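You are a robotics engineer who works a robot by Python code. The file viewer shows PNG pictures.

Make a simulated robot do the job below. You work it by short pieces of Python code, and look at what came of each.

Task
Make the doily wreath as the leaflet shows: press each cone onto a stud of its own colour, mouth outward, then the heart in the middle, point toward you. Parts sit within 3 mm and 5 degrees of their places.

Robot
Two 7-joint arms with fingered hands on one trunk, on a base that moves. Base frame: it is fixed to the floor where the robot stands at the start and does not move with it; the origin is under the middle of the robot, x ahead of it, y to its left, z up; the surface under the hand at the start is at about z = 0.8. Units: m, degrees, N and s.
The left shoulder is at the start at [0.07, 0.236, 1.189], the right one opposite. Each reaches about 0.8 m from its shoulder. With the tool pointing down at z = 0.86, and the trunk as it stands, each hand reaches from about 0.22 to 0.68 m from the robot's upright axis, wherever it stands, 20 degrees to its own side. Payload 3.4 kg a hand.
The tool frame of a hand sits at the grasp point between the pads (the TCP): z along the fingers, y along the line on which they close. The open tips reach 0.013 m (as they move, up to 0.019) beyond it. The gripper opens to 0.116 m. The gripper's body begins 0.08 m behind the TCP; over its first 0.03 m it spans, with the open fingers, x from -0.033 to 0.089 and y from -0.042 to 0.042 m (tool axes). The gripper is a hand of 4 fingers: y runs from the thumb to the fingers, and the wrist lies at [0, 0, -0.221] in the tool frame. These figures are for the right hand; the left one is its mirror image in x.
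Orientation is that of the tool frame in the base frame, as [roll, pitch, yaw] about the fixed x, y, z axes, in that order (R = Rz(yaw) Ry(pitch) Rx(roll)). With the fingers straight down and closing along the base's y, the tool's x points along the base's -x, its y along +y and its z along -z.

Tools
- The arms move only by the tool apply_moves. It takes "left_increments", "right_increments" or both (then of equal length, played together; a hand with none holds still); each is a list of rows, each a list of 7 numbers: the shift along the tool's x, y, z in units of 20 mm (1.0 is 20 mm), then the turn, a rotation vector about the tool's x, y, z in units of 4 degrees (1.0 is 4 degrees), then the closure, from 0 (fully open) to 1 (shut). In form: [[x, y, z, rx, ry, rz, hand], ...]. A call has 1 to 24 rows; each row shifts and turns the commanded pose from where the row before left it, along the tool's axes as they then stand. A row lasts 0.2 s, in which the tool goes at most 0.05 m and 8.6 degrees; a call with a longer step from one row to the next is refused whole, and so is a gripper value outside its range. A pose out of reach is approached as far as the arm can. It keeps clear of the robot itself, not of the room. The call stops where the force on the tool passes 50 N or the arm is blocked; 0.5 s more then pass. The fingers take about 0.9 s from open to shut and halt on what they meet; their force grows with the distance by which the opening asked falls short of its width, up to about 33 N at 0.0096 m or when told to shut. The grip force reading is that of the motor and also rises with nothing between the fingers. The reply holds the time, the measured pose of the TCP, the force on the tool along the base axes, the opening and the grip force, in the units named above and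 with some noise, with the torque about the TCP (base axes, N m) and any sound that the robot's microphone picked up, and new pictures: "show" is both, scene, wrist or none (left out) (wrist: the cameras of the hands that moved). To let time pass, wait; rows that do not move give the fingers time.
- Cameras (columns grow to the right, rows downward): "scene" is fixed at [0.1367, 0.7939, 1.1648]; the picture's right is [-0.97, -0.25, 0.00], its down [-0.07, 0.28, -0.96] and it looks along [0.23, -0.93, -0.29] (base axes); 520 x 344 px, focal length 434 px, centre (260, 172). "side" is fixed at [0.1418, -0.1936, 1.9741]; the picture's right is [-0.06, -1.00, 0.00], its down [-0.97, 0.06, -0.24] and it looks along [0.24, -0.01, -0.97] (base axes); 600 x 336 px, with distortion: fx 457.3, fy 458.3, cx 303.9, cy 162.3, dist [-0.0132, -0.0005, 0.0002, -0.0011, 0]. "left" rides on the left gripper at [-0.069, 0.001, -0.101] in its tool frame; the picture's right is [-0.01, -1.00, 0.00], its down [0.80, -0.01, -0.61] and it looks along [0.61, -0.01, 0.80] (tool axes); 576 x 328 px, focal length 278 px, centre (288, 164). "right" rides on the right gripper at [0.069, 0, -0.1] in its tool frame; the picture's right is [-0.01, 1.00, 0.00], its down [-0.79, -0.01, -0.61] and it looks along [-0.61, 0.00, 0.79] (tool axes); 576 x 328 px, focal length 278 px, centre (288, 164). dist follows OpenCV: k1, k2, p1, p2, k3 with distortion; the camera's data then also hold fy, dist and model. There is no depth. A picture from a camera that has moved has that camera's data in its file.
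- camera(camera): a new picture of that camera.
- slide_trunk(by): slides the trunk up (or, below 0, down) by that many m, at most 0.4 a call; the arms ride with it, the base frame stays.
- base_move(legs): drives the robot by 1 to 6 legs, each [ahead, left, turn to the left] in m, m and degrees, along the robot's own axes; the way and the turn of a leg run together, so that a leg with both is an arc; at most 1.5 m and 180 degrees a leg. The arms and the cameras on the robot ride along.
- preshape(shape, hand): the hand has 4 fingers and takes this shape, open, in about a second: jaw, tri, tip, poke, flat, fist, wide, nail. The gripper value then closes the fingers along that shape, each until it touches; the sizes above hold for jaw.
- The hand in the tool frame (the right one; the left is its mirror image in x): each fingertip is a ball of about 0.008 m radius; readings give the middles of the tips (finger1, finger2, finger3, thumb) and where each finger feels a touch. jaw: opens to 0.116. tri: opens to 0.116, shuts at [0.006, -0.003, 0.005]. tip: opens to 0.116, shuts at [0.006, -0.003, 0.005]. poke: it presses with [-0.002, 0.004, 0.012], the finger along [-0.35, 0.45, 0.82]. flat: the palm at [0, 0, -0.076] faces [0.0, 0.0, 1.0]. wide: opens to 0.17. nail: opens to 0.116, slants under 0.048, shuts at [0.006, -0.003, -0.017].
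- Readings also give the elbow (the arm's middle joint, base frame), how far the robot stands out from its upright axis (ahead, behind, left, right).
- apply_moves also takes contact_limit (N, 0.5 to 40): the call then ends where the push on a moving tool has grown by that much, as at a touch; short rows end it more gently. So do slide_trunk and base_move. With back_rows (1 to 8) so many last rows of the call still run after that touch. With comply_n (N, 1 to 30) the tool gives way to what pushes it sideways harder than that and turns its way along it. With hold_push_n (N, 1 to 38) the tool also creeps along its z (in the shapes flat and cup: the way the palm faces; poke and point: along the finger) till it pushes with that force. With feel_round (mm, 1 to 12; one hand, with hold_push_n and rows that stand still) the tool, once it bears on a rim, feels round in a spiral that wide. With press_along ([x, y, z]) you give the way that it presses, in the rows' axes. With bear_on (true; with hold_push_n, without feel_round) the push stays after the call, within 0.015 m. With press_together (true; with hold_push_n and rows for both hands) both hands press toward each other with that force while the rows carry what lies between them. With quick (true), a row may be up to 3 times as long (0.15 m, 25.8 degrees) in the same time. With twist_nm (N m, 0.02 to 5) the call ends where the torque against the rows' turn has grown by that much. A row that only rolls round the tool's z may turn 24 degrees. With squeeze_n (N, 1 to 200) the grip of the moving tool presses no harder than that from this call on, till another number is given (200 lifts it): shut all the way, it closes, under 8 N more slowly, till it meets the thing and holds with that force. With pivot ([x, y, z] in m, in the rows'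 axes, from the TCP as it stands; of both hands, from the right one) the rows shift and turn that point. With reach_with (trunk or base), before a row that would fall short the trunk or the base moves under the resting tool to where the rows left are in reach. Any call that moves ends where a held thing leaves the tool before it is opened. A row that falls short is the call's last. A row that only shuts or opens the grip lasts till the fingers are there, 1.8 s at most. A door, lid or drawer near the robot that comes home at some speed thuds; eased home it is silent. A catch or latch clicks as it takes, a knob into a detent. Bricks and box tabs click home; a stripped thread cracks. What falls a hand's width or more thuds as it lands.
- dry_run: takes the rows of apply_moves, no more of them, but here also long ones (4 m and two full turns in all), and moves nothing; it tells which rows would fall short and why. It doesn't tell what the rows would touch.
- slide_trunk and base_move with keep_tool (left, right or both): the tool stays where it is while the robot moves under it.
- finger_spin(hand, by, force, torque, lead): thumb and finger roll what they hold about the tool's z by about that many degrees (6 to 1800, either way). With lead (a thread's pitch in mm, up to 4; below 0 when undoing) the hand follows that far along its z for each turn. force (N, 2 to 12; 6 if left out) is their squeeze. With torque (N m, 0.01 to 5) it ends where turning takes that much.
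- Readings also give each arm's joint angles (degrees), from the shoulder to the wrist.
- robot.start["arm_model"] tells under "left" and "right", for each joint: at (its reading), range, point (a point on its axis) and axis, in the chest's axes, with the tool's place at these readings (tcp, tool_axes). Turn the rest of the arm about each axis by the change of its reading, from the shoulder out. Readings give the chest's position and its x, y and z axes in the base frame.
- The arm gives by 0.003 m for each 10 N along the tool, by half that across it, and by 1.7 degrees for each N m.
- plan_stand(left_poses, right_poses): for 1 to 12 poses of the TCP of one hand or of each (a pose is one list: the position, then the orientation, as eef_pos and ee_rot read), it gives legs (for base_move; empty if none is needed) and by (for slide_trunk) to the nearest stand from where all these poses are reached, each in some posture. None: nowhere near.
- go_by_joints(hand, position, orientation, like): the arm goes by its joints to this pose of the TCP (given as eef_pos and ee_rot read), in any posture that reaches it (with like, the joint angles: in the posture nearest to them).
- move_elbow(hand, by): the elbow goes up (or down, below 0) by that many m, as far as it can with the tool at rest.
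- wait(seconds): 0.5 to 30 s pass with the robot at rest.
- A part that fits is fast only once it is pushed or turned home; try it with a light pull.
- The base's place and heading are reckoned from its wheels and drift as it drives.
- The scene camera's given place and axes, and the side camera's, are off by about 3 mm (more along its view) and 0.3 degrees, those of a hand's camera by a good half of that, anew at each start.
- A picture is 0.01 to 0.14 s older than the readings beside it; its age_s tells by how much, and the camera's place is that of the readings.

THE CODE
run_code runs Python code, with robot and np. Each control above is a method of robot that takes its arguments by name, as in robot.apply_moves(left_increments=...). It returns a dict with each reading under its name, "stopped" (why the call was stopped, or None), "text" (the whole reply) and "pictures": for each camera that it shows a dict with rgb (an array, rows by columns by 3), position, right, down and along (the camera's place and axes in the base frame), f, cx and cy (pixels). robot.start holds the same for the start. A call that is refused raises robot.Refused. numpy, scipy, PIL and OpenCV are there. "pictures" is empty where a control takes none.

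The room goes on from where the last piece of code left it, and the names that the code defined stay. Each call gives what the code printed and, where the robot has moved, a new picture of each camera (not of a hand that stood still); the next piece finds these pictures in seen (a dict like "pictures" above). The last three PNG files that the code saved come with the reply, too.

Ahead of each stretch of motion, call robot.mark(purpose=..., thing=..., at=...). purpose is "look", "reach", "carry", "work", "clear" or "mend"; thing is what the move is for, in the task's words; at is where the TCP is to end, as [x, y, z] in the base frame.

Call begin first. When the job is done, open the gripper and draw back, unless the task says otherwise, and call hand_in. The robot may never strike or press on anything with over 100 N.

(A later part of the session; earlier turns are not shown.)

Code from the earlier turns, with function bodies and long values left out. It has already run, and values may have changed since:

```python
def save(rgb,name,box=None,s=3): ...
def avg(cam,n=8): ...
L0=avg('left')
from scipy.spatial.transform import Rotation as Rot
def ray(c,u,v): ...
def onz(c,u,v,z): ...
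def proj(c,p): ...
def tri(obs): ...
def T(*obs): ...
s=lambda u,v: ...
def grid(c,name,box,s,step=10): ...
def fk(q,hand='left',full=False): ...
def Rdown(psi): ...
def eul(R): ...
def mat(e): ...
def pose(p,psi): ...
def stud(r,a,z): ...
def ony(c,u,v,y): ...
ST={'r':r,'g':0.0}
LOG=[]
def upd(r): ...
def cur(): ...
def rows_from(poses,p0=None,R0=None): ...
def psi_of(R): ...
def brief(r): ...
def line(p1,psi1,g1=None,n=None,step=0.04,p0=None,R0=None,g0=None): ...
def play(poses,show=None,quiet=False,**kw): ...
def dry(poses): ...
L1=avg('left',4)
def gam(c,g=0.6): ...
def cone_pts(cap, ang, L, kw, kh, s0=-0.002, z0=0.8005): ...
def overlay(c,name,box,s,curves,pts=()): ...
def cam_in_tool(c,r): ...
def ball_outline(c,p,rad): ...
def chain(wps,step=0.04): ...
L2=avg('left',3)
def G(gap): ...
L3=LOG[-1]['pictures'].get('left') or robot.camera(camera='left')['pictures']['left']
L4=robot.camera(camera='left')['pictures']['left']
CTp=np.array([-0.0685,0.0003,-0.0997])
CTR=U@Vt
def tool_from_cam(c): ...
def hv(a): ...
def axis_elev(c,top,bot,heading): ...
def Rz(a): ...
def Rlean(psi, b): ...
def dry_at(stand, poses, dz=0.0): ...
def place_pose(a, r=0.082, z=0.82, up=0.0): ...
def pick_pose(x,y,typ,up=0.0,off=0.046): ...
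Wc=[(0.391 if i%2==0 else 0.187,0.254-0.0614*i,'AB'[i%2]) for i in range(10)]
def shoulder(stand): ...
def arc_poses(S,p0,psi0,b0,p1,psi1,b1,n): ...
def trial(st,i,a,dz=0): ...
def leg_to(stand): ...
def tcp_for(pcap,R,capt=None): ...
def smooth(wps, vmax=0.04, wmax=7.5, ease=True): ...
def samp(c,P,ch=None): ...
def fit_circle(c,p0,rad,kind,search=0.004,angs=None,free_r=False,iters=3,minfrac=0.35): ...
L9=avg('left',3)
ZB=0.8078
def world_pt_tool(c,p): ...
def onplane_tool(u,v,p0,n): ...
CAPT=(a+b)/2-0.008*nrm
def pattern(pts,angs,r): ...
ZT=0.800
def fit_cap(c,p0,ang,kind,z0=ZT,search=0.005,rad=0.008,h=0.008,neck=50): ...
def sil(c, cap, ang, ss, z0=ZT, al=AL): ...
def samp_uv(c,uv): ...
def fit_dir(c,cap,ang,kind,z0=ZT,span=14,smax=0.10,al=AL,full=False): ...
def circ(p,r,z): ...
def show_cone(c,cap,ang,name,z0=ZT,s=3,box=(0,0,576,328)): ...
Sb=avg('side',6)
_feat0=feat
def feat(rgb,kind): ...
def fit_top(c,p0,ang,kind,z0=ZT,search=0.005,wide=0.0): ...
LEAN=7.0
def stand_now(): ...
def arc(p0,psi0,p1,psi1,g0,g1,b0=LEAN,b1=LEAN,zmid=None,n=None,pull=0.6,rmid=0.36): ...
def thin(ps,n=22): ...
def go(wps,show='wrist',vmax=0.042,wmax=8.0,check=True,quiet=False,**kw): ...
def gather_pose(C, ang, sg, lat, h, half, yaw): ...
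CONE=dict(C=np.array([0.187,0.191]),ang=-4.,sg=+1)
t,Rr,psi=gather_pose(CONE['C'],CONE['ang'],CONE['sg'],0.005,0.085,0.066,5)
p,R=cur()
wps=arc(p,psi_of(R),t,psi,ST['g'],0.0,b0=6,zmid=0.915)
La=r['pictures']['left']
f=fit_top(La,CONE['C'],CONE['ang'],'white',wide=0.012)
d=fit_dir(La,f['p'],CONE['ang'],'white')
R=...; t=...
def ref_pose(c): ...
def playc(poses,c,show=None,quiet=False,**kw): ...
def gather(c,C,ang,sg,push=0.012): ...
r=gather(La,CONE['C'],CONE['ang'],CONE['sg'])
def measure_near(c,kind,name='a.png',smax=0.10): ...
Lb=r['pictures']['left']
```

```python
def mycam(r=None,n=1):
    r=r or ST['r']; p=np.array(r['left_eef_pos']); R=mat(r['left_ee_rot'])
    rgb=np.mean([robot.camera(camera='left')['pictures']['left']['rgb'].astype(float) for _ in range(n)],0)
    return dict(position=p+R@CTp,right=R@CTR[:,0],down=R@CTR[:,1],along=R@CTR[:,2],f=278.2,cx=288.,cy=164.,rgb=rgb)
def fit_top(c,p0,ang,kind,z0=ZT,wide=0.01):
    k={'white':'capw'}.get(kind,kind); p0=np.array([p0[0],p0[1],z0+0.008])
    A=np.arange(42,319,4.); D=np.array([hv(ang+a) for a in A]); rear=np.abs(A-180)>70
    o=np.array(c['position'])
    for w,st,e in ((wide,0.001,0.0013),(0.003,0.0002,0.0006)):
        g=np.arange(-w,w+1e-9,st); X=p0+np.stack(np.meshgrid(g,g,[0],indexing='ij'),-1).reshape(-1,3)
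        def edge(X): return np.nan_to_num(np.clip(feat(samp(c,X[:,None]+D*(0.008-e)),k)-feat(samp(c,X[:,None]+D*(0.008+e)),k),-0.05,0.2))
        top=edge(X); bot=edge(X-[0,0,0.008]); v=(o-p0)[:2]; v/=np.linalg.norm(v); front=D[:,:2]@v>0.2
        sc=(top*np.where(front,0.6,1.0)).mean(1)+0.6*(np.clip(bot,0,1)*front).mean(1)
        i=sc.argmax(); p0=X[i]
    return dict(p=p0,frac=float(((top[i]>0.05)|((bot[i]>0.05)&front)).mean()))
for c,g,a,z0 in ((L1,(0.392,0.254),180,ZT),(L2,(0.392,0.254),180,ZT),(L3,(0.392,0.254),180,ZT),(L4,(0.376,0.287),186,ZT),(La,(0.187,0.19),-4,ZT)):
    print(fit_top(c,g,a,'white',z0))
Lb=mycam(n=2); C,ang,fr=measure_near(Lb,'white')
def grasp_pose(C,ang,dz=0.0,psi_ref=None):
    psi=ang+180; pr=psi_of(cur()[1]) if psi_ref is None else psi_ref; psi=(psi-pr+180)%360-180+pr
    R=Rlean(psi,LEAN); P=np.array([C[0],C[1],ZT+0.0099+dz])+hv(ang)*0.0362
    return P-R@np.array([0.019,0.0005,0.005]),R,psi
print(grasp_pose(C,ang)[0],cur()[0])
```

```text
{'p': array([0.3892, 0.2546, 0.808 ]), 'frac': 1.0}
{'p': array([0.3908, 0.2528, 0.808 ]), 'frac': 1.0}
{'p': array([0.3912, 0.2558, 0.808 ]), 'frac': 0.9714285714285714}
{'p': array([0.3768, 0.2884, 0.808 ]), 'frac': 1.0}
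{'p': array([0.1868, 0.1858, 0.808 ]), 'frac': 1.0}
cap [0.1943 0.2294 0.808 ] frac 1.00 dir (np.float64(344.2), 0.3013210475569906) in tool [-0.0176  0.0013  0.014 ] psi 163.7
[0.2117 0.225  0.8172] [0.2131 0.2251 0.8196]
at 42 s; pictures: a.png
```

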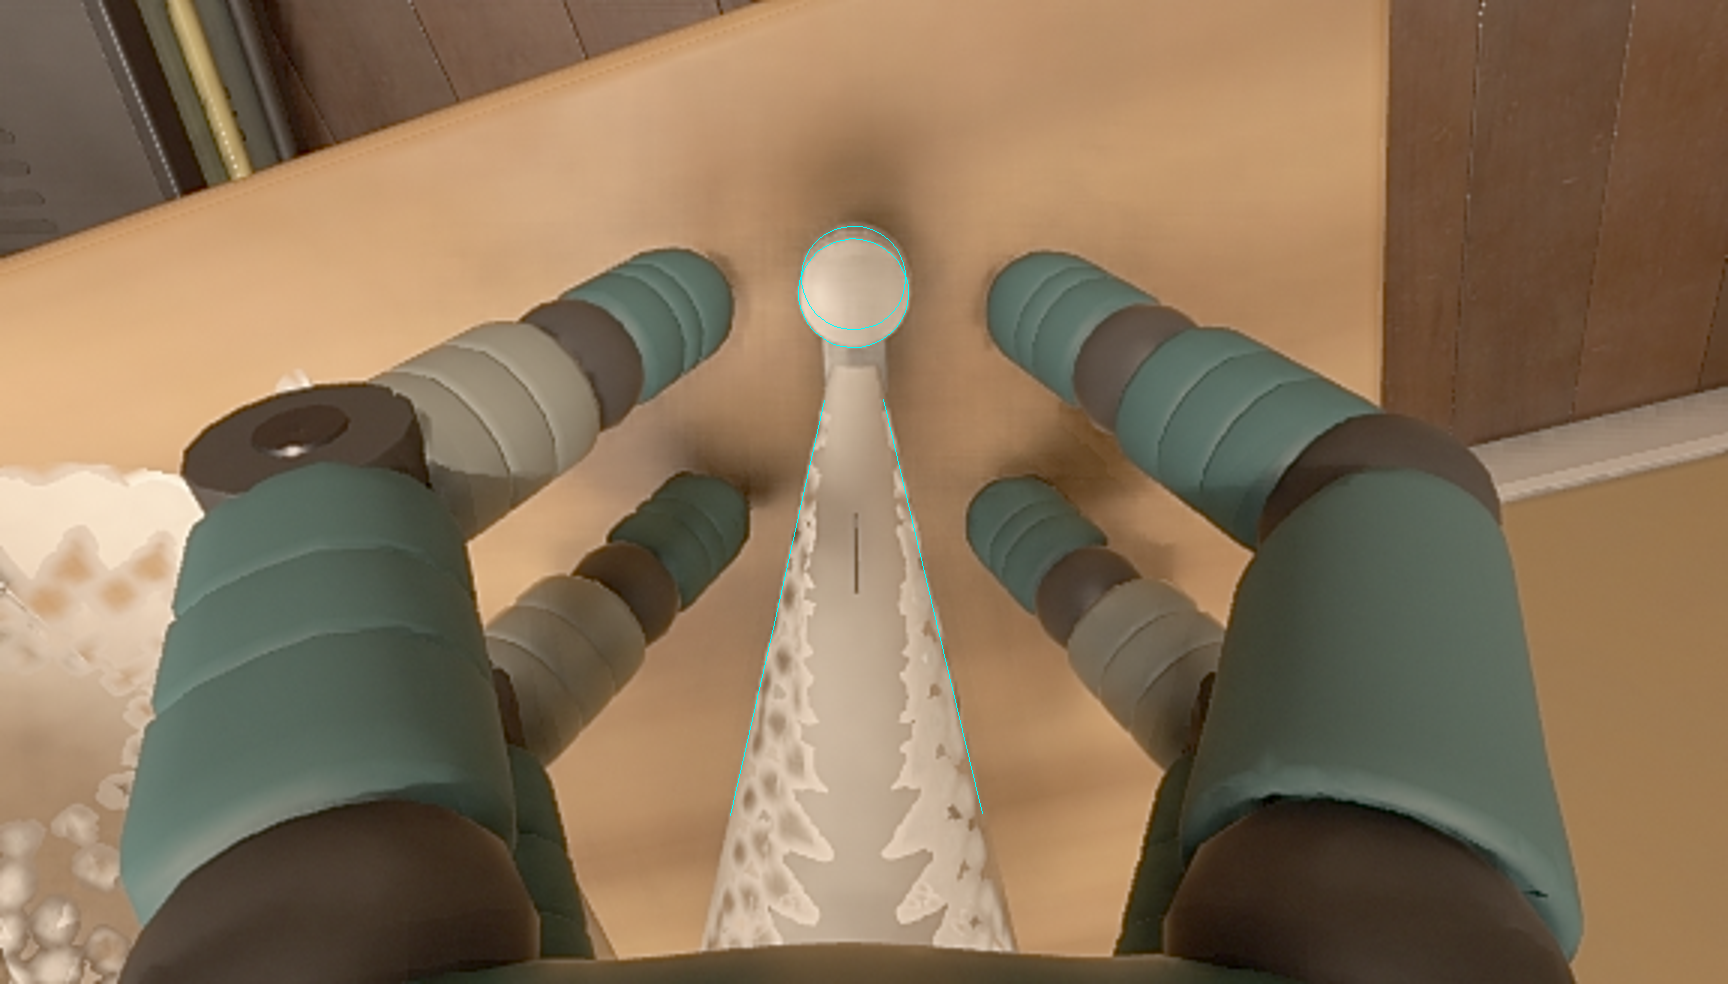

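```python
def grasp(C,ang,dz=0.0,sq=14):
    t,R,psi=grasp_pose(C,ang,dz); p,Q=cur()
    n=max(1,int(np.ceil(np.linalg.norm(t-p)/0.006)),int(np.ceil(np.degrees(Rot.from_matrix(Q.T@R).magnitude())/4)))
    ps=line(t,R,ST['g'],n=n)+[(t,R,1.0),(t,R,1.0)]
    r=play(ps,squeeze_n=sq,show='wrist'); return r
r=grasp(C,ang)
grid(gam(r['pictures']['left']),'a.png',(200,60,380,240),5)
robot.mark(purpose='carry',thing='white cone',at=list(map(float,stud(0.099,198,0.825))))
p,R=cur()
r=play([(p+[0,0,h],R,1.0) for h in (0.006,0.02,0.045,0.075,0.095)],show='wrist')
Lc=mycam(n=2); grid(gam(Lc),'b.png',(200,60,380,240),5)
Cc=avg('scene',3); grid(gam(Cc),'c.png',(150,150,360,330),6)
```

```text
t 44.2 stop None pos [0.2117 0.2232 0.8176] rot [180.0, 6.8, -15.9] psi 164.1 F [-0.1, -0.2, 1.3] T [0.02, 0.03, 0.03] gap 0.0051 grip 14.4
  tips [[-0.0186, 0.0068, 0.0046], [0.0187, 0.0155, 0.0044], [0.0189, -0.0149, 0.0045], [-0.018, -0.0082, 0.0051]] q [88.5, 121.7, -124.4, 57.1, -75.3, 63.4, 22.0] chest [0.0325, -0.4999, 1.1885]
  >> left_touch: [[-0.0156, 0.0075, 0.0127], [0.0197, 0.01, 0.0037], [0.0199, -0.0104, 0.0038], [-0.0152, -0.0075, 0.0134]]
  >> left joints allow a turn about the tool's z of: [190.0, -150.0]
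t 45.8 stop None pos [0.2116 0.2237 0.9116] rot [180.0, 6.8, -15.9] psi 164.1 F [-0.9, -0.3, 0.6] T [0.01, -0.01, 0.01] gap 0.0055 grip 14.2
  tips [[-0.019, 0.0072, 0.0043], [0.0187, 0.0155, 0.0044], [0.0189, -0.0149, 0.0045], [-0.018, -0.007, 0.0039]] q [73.4, 128.5, -103.9, 65.8, -75.1, 72.9, 23.5] chest [0.0325, -0.4998, 1.1885]
  >> left_touch: [[-0.0151, 0.0077, 0.0133], [0.0203, 0.0104, 0.0036], [0.0197, -0.0099, 0.0043], [-0.0148, -0.0066, 0.0128]]
  >> left joints allow a turn about the tool's z of: [190.0, -150.0]
at 46 s; pictures: scene, left, side, a.png, b.png, c.png
```

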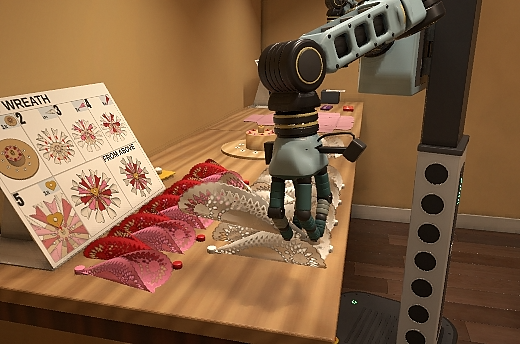

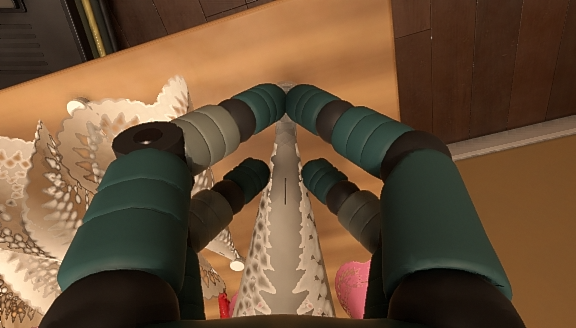

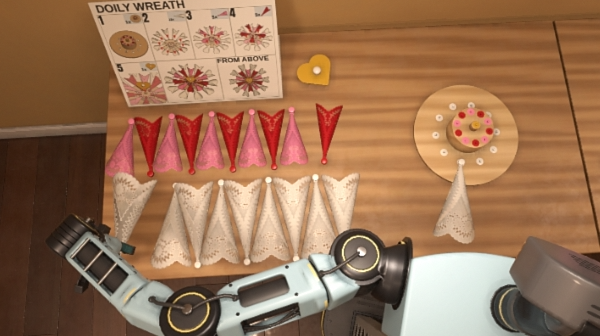

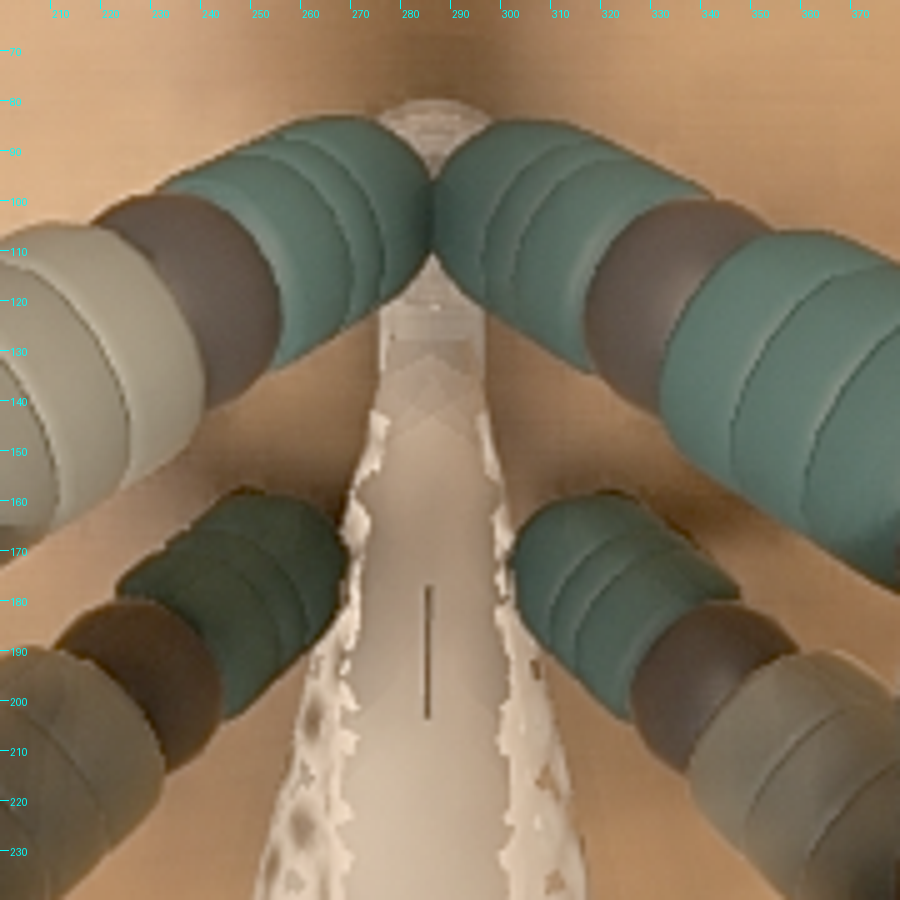

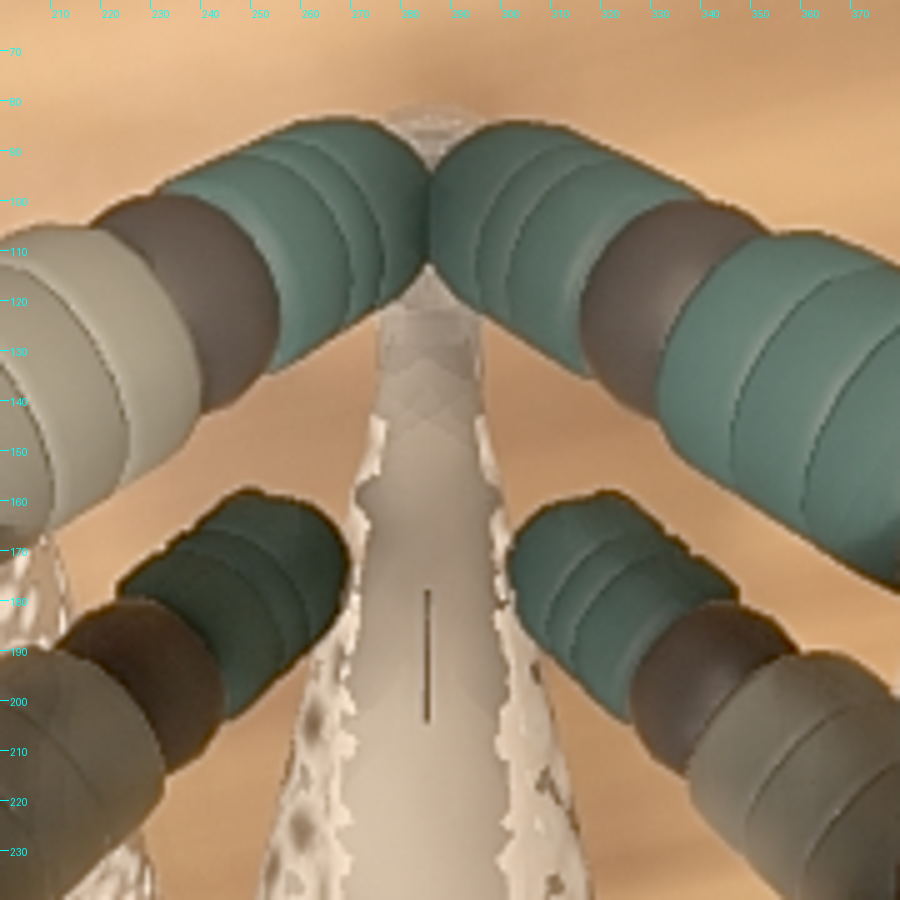

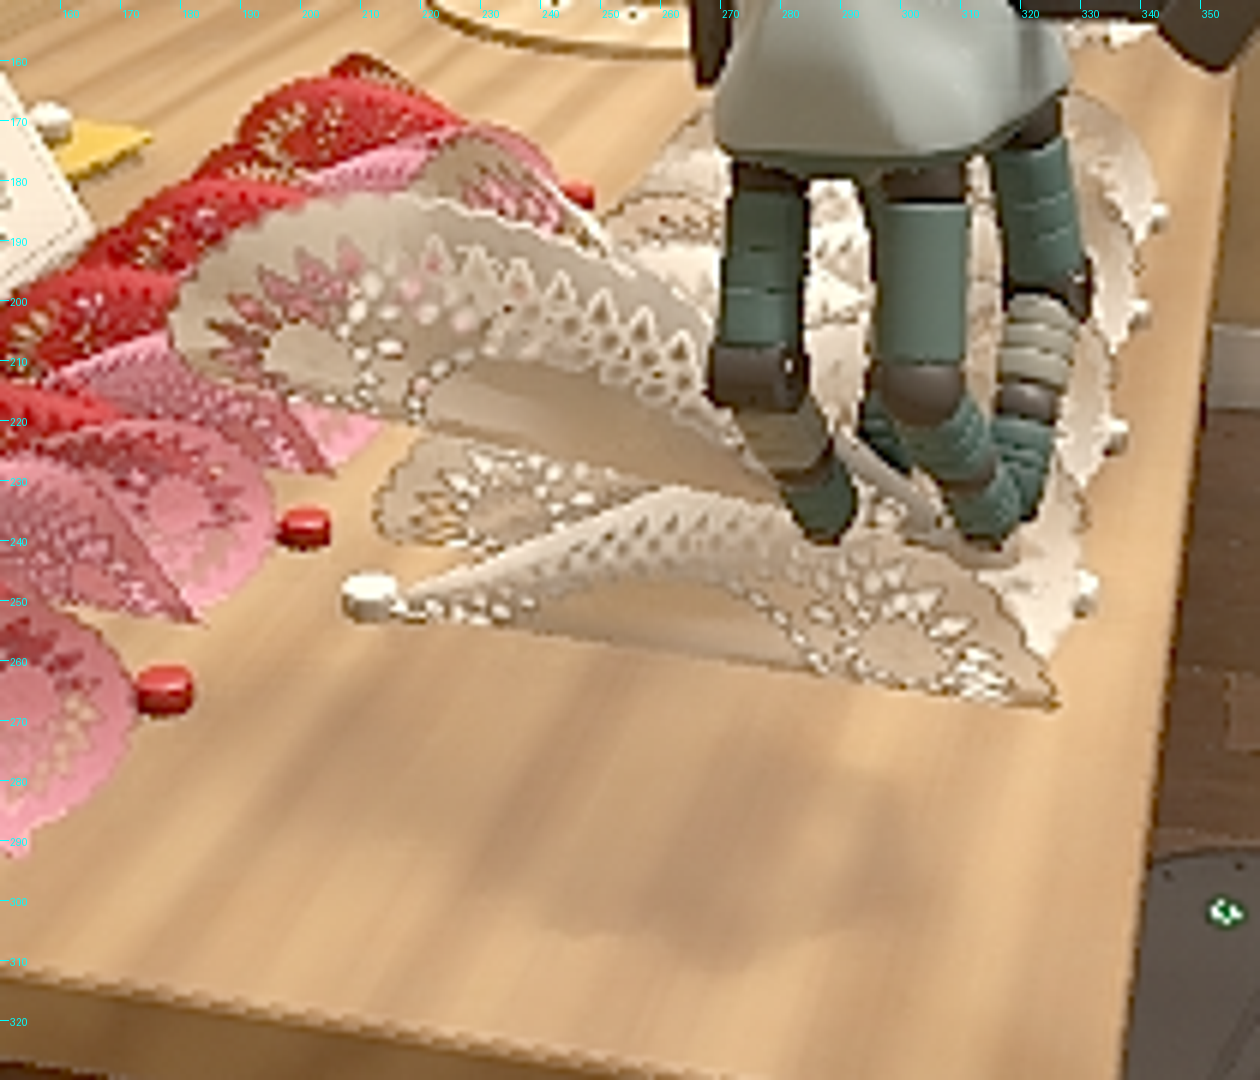

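```python
import re
def touches(r=None):
    r=r or ST['r']; l=[x for x in r['text'].split('\n') if x.startswith('left_touch')]
    if not l: return [None]*4
    return eval(l[0].split(':',1)[1].replace('-,','None,').replace('-]','None]').strip())
def slit(c):
    im=np.asarray(c['rgb'],float).sum(-1)[160:225,276:296]
    d=(im[:,:-4]+im[:,4:])/2-im[:,2:-2]; d=d/(im[:,:-4]+im[:,4:])*2
    col=np.clip(d,0,1).sum(0); j=col.argmax(); prof=d[:,max(j-1,0):j+2].max(1); on=np.where(prof>0.4*np.percentile(prof,85))[0]
    w=np.clip(col[max(j-1,0):j+2],0,None); u=278.5+np.average(np.arange(max(j-1,0),min(j+2,len(col))),weights=w)
    runs=np.split(on,np.where(np.diff(on)>1)[0]+1); on=max(runs,key=len)
    return u,160+on[0],161+on[-1]
print(slit(L9),slit(Lc),touches())
def inhand(vrear,u=285.5,zf=None,zr=None):
    T_=touches(); zf=np.mean([T_[0][2],T_[3][2]]) if zf is None else zf; zr=np.mean([T_[1][2],T_[2][2]]) if zr is None else zr
    pitch=6+np.degrees((zf-0.011-(zr-0.003))/0.036); n=Rlean(0,pitch).T@np.array([0,0,1.]); ux=Rlean(0,pitch).T@np.array([-1.,0,0])
    b=onplane_tool(u,vrear,np.array([-0.017,0,zf-0.0002]),n)
    return b-0.008*ux-0.008*n,pitch
CAP2,PIT=inhand(121.7); print(CAP2,PIT)
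BASE=dict(c=np.array([0.4915,-0.656]),yaw=0.3)
R1_=0.0827
def studw(a,r=None,z=None): return np.array([*(BASE['c']+hv(a+BASE['yaw'])[:2]*(R1_ if r is None else r)),ZB if z is None else z])
def arc(p0,psi0,p1,psi1,g0,g1,b0=LEAN,b1=LEAN,zmid=None,rmin=0.29,xmin=None):
    S=shoulder(stand_now()); p0=np.asarray(p0,float); p1=np.asarray(p1,float)
    n=max(6,int(abs(psi1-psi0)/25)+1); s=np.arange(1,n+1)/n; sf=np.linspace(0,1,41)
    ch=(p1-p0)*[1,1,0]; nn=np.array([-ch[1],ch[0],0])/np.linalg.norm(ch)
    if nn@((p0+p1)/2-S)<0: nn=-nn
    lim=min(rmin,np.linalg.norm((p0-S)[:2])-0.003,np.linalg.norm((p1-S)[:2])-0.003)
    for k in np.arange(0,0.3,0.005):
        P=p0+np.outer(sf,p1-p0)+np.outer(4*sf*(1-sf)*k,nn)
        if np.linalg.norm((P-S)[:,:2],axis=1).min()>=lim: break
    out=[]
    for x in s:
        p=p0+(p1-p0)*x+4*x*(1-x)*k*nn
        if zmid is not None and x<1: p[2]=max(p[2],zmid)
        out.append((p,Rlean(psi0+(psi1-psi0)*x,b0+(b1-b0)*x),g0+(g1-g0)*x))
    return out
def carry(a,capt,pitch,psi0,psi1=None,hover=0.035,high=0.085,r_=None,z_=None):
    psi1=a-180+BASE['yaw'] if psi1 is None else psi1; Rp=Rlean(psi1,pitch); sp=studw(a,r_,z_)
    top=tcp_for(sp+[0,0,high],Rp,capt); p,R=cur()
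    wps=arc(p,psi0,top,psi1,1.0,1.0,b1=pitch)+[(tcp_for(sp+[0,0,hover],Rp,capt),Rp,1.0)]
    return go(wps)
r=carry(198,CAP2,PIT,164.1)
Ld=mycam(n=2); grid(gam(Ld),'a.png',(130,0,450,240),5,20)
def ring(c,a,kind='white',r_=None,z_=None,wide=0.008,rad=0.0096):
    p0=studw(a,r_,z_); D=np.array([hv(x) for x in range(0,360,6)]); g=np.arange(-wide,wide+1e-9,0.001)
    X=p0+np.stack(np.meshgrid(g,g,[0],indexing='ij'),-1).reshape(-1,3)
    ri=samp(c,X[:,None]+D*(rad-0.0012)); ro=samp(c,X[:,None]+D*(rad+0.0012))
    okm=(ri[...,0]>ri[...,1])&(ro[...,0]>ro[...,1])
    sc=(np.nan_to_num(np.clip(feat(ri,kind)-feat(ro,kind),-0.05,0.15))*okm).mean(1)
    return fit_circle(c,X[sc.argmax()],rad,kind,search=0.0018)
for a in (162,198,234): print(a,ring(Ld,a))
```

```text
(np.float64(285.3717384636478), np.int64(178), np.int64(205)) (np.float64(285.3752207430435), np.int64(178), np.int64(205)) [[-0.0151, 0.0077, 0.0133], [0.0203, 0.0104, 0.0036], [0.0197, -0.0099, 0.0043], [-0.0148, -0.0066, 0.0128]]
[-0.0143  0.0008  0.0206] 7.750704374010848
29 rows
t 53.6 stop None pos [ 0.4005 -0.6856  0.8592] rot [179.8, 7.9, -161.6] psi 18.4 F [0.3, 0.7, -0.7] T [-0.02, 0.0, 0.02] gap 0.0054 grip 13.8
  tips [[-0.019, 0.0072, 0.0043], [0.0187, 0.0155, 0.0044], [0.0189, -0.0149, 0.0045], [-0.018, -0.0065, 0.0042]] q [71.6, -1.4, -91.1, 84.0, -115.0, 91.6, 29.6] chest [0.0347, -0.503, 1.1884]
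  >> left_touch: [[-0.0146, 0.0063, 0.0123], [0.0198, 0.0102, 0.0032], [0.0199, -0.0098, 0.0041], [-0.0149, -0.0069, 0.0126]]
  >> left joints allow a turn about the tool's z of: [200.0, -160.0]
162 {'p': array([ 0.4131, -0.629 ,  0.8078]), 'r': 0.0096, 'frac': np.float64(0.6944444444444444), 'rms': 0.12619654603295882}
198 {'p': array([ 0.4133, -0.6801,  0.8078]), 'r': 0.0096, 'frac': np.float64(0.5277777777777778), 'rms': 0.08280399848930776}
234 {'p': array([ 0.4435, -0.7216,  0.8078]), 'r': 0.0096, 'frac': np.float64(1.0), 'rms': 0.1419342751882825}
at 54 s; pictures: scene, left, side, a.png
```

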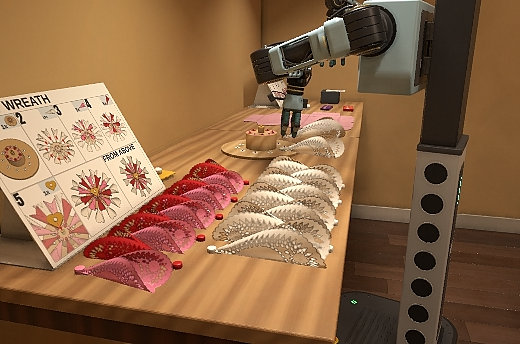

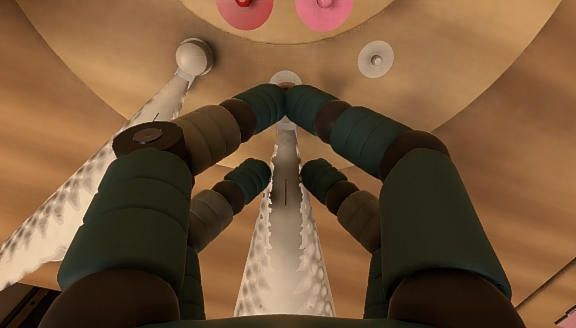

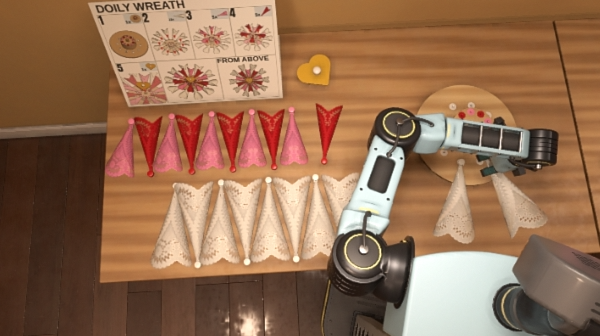

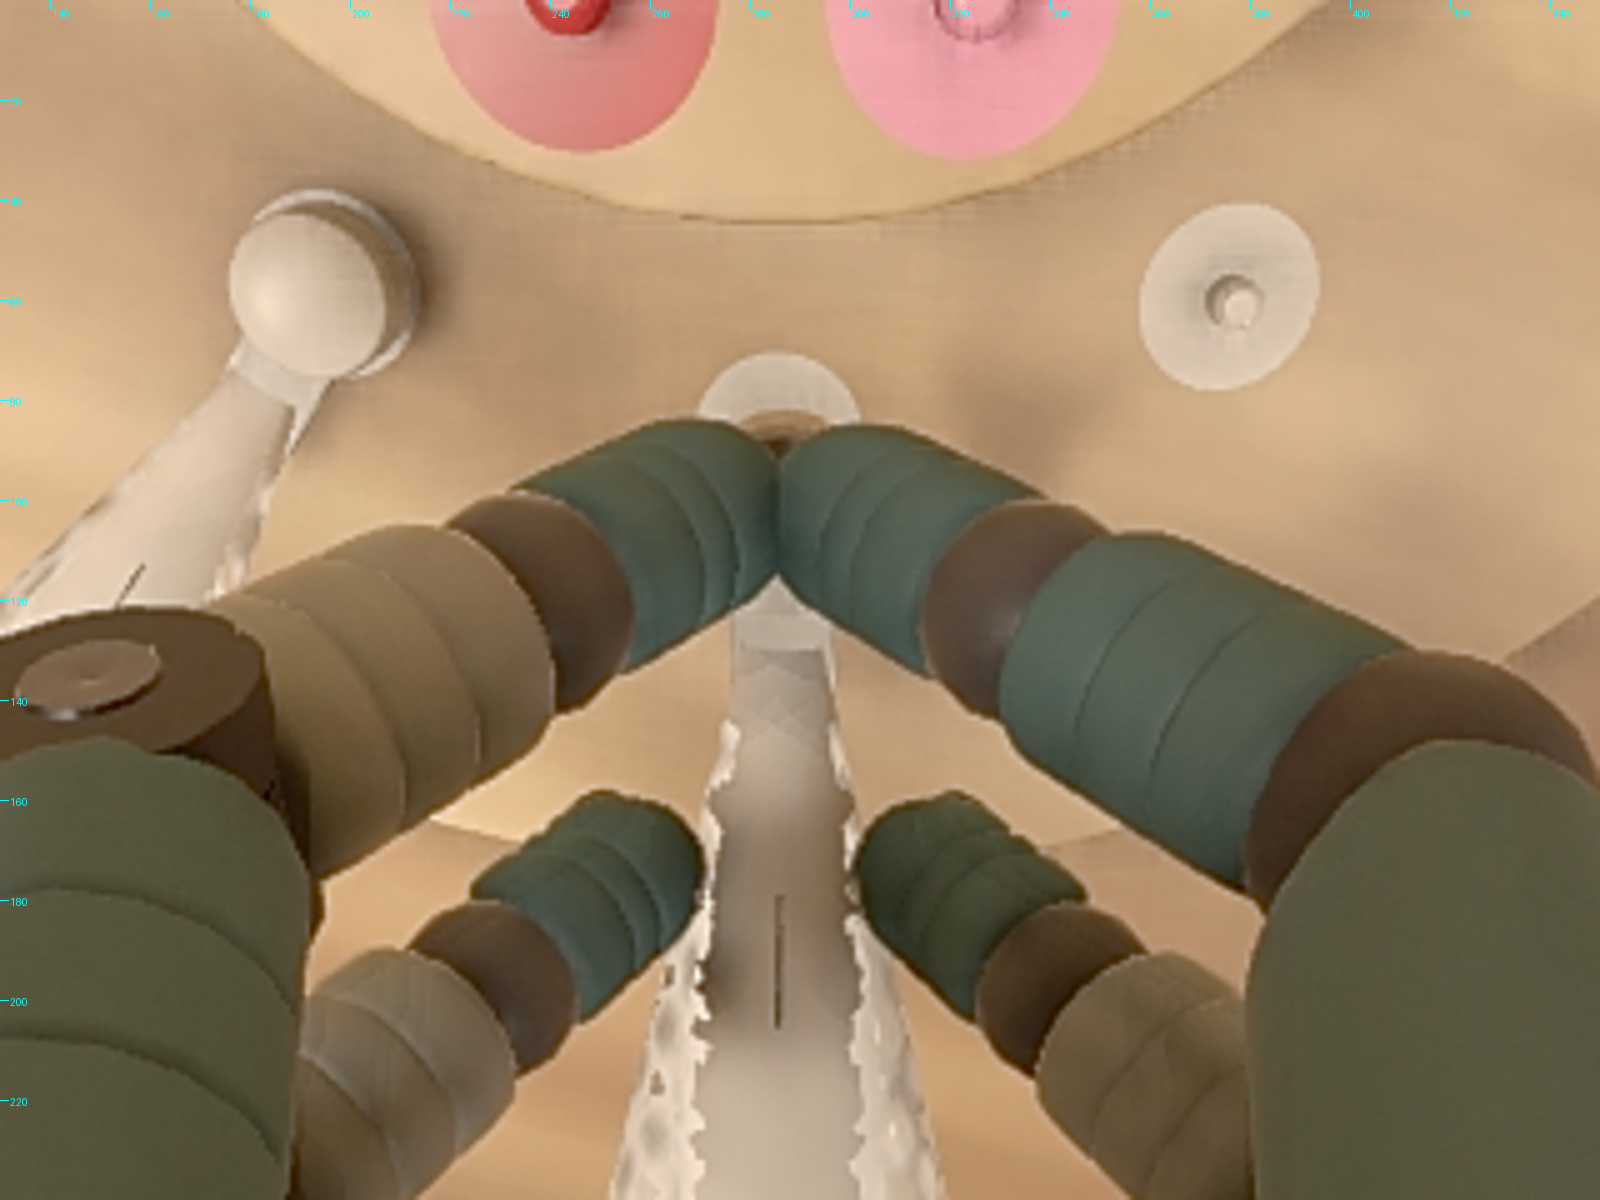

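```python
def inhand_f(vfront,u=285.5):
    T_=touches(); zf=np.mean([T_[0][2],T_[3][2]]) if T_[0] and T_[3] else 0.0128; zr=np.mean([T_[1][2],T_[2][2]]) if T_[1] and T_[2] else 0.0037
    zf=0.5*zf+0.5*0.0128; zr=0.5*zr+0.5*0.0037
    pitch=6+np.degrees((zf-0.011-(zr-0.003))/0.036); n=Rlean(0,pitch).T@np.array([0,0,1.]); ux=Rlean(0,pitch).T@np.array([-1.,0,0])
    b=onplane_tool(u,vfront,np.array([-0.017,0,zf-0.0002])-0.008*n,n)
    return b+0.008*ux,pitch
print(inhand_f(81.5),inhand(122.7))
def locate(c,a,kinds=None,r_=None,z_=None):
    pts=[];As=[];own=None
    for j,b in enumerate((a-36,a,a+36)):
        f=ring(c,b,'white' if kinds is None else kinds[j],r_,z_)
        if f is not None and f['frac']>0.3 and f['rms']<0.2:
            pts.append(f['p']);As.append(b)
            if b==a: own=f['p']
        print('   ring',b,f and (f['p'],round(float(f['frac']),2),round(f['rms'],2)))
    rr=R1_ if r_ is None else r_
    x,e=pattern(pts,As,rr); print('   pattern',x,e)
    pp=np.array([*(x[:2]+hv(a+x[2])[:2]*rr),pts[0][2]])
    return (pp if own is None else (pp+own)/2),x,np.abs(e).max()
def press(sp,psi,capt,pitch,thing,limit=5):
    Rp=Rlean(psi,pitch); p,R=cur(); h0=(p+R@capt)[2]-sp[2]
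    robot.mark(purpose='work',thing=thing,at=list(map(float,tcp_for(sp,Rp,capt))))
    hs=[h for h in (0.022,0.014,0.009) if h<h0-0.004]+[0.006,0.004,0.002,0.0,-0.002,-0.004,-0.006]
    r=play([(tcp_for(sp+[0,0,h],Rp,capt),Rp,1.0) for h in hs],contact_limit=limit,show='wrist')
    p,R=cur(); print('   cap-stud mm',(p+R@capt-sp)*1000); return 'snap' in r['text']
sp,x,e=locate(Ld,198); capt,pit=inhand_f(81.5)
ok=press(sp,18+x[2],capt,pit,'white cone')
grid(gam(ST['r']['pictures']['left']),'a.png',(130,0,450,240),5,20)
```

```text
(array([-0.0144,  0.0009,  0.0202]), np.float64(7.511971959373008)) (array([-0.0142,  0.0008,  0.02  ]), np.float64(7.273239544735162))
   ring 162 (array([ 0.4131, -0.629 ,  0.8078]), 0.69, 0.13)
   ring 198 (array([ 0.4133, -0.6801,  0.8078]), 0.53, 0.08)
   ring 234 (array([ 0.4435, -0.7216,  0.8078]), 1.0, 0.14)
   pattern [ 0.4919 -0.6545  0.117 ] [-0.06  0.08  0.02  0.08  0.04 -0.16]
t 56.1 stop stopped in row 8 (left hand): the force on the tool changed by as much as was asked; the commanded pose now lies on the row's line, as far along as the tool got pos [ 0.3967 -0.687   0.8308] rot [179.9, 7.4, -161.9] psi 18.1 F [-1.2, 1.6, 2.1] T [0.0, 0.0, -0.01] gap 0.0055 grip 13.9
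  tips [[-0.019, 0.0072, 0.0043], [0.0187, 0.0155, 0.0044], [0.0189, -0.0149, 0.0045], [-0.018, -0.0065, 0.0042]] q [69.0, -1.8, -93.6, 81.9, -116.9, 87.9, 28.9] chest [0.0344, -0.5027, 1.1883]
  >> left_touch: [[-0.0153, 0.0078, 0.0138], [0.0194, 0.01, 0.003], [0.0199, -0.0102, 0.0035], [-0.0144, -0.007, 0.0125]]
  >> left joints allow a turn about the tool's z of: [200.0, -160.0]
  >> stopped in row 8 (left hand): the force on the tool changed by as much as was asked; the commanded pose now lies on the row's line, as far along as the tool got
   cap-stud mm [-0.7907 -0.7032  4.8726]
at 56 s; pictures: scene, left, side, a.png
```

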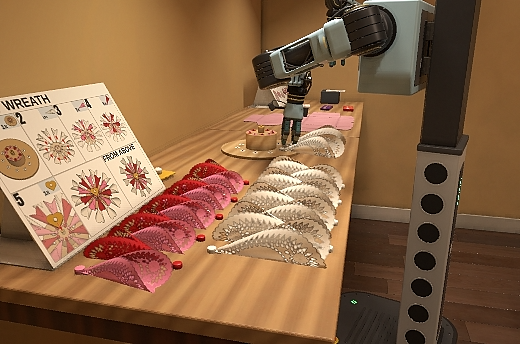

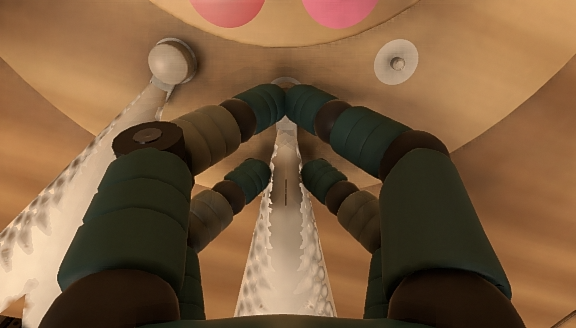

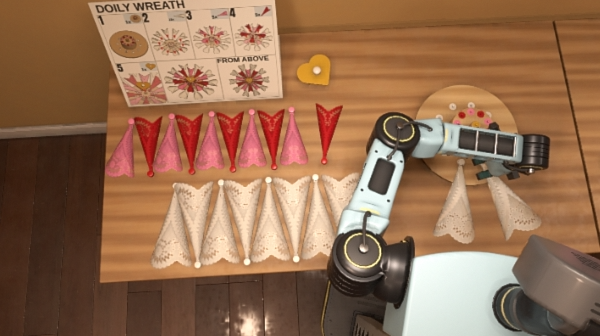

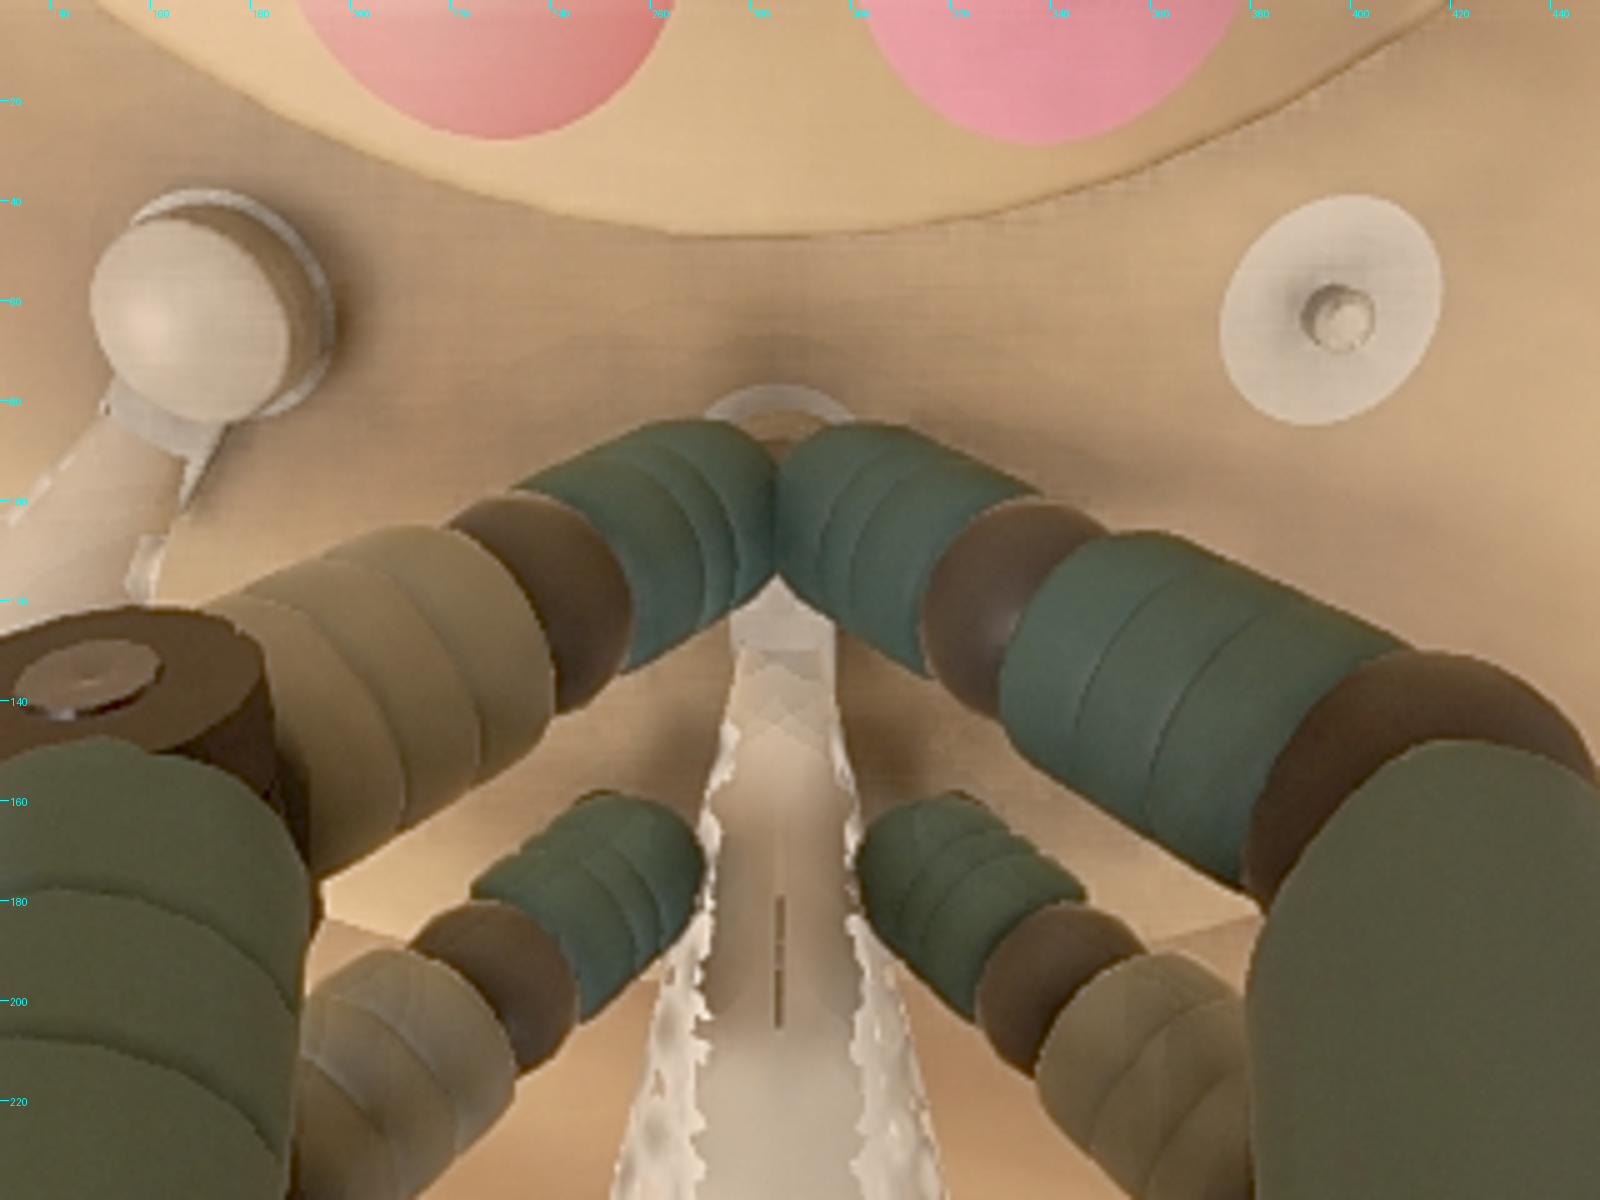

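```python
Le=mycam(n=3); sp2,x,e=locate(Le,198); p,R=cur(); print('cap-stud',(p+R@capt-sp2)*1000,' in tool',R.T@(p+R@capt-sp2)*1000)
print(LOG[-1]['text'])
cb=p+R@capt
overlay(gam(Le),'a.png',(250,60,320,135),16,[circ(sp2,0.0096,ZB),circ(cb,0.008,cb[2]),circ(cb,0.008,cb[2]+0.008)])
# stud size
overlay(gam(Le),'b.png',(365,30,430,95),16,[circ(studw(234)*0+ring(Le,234)['p'],r_,ZB+h) for r_,h in ((0.0028,0),(0.0022,0.0045))])
```

```text
ring 162 (array([ 0.4082, -0.6268,  0.8078]), 0.36, 0.17)
   ring 198 (array([ 0.4121, -0.6811,  0.8078]), 0.36, 0.14)
   ring 234 (array([ 0.4426, -0.7231,  0.8078]), 0.99, 0.25)
   pattern [ 0.4886 -0.6483  4.1321] [-0.12  1.65  0.12 -1.65]
cap-stud [ 0.483  -0.5888  4.8726]  in tool [-0.9014 -0.7013 -4.7976]
time: 56.1
left_eef_pos: [0.3967, -0.687, 0.8308]
left_ee_rot: [179.9, 7.4, -161.9]
left_contact_force: [-1.2, 1.6, 2.1]
left_ft_torque: [0.0, 0.0, -0.01]
left_finger_gap: 0.0055
left_grip_force: 13.9
left_shape: tip
left_fingertips: [[-0.019, 0.0072, 0.0043], [0.0187, 0.0155, 0.0044], [0.0189, -0.0149, 0.0045], [-0.018, -0.0065, 0.0042]]
left_touch: [[-0.0153, 0.0078, 0.0138], [0.0194, 0.01, 0.003], [0.0199, -0.0102, 0.0035], [-0.0144, -0.007, 0.0125]]
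left_joint angles: [69.0, -1.8, -93.6, 81.9, -116.9, 87.9, 28.9]
left_elbow: [0.3961, -0.3914, 1.092]
right_eef_pos: [0.2782, -0.9269, 1.0881]
right_ee_rot: [179.9, -0.2, 165.0]
right_contact_force: [-0.8, 0.2, -0.6]
right_ft_torque: [-0.01, 0.01, 0.0]
right_finger_gap: 0.116
right_grip_force: 0.0
right_shape: jaw
right_fingertips: [[0.0188, 0.0658, 0.005], [-0.019, 0.0661, 0.0051], [-0.0191, -0.0654, 0.0052], [0.0191, -0.0662, 0.006]]
right_joint angles: [50.7, 82.3, -24.1, 124.3, -78.4, 114.7, 131.6]
right_elbow: [0.0188, -1.0168, 1.18]
left joints allow a turn about the tool's z of: [200.0, -160.0]
trunk travel left (down, up): [-0.695, 0.245]
robot x, y, heading: [0.0334, -0.5006, -15.0]
stands out: [0.473, 0.263, 0.288, 0.576]
chest position: [0.0344, -0.5027, 1.1883]
chest axes: [[0.9657, -0.2597, -0.002], [0.2597, 0.9657, 0.0015], [0.0015, -0.002, 1.0]]
stopped in row 8 (left hand): the force on the tool changed by as much as was asked; the commanded pose now lies on the row's line, as far along as the tool got
at 56 s; pictures: a.png, b.png
```

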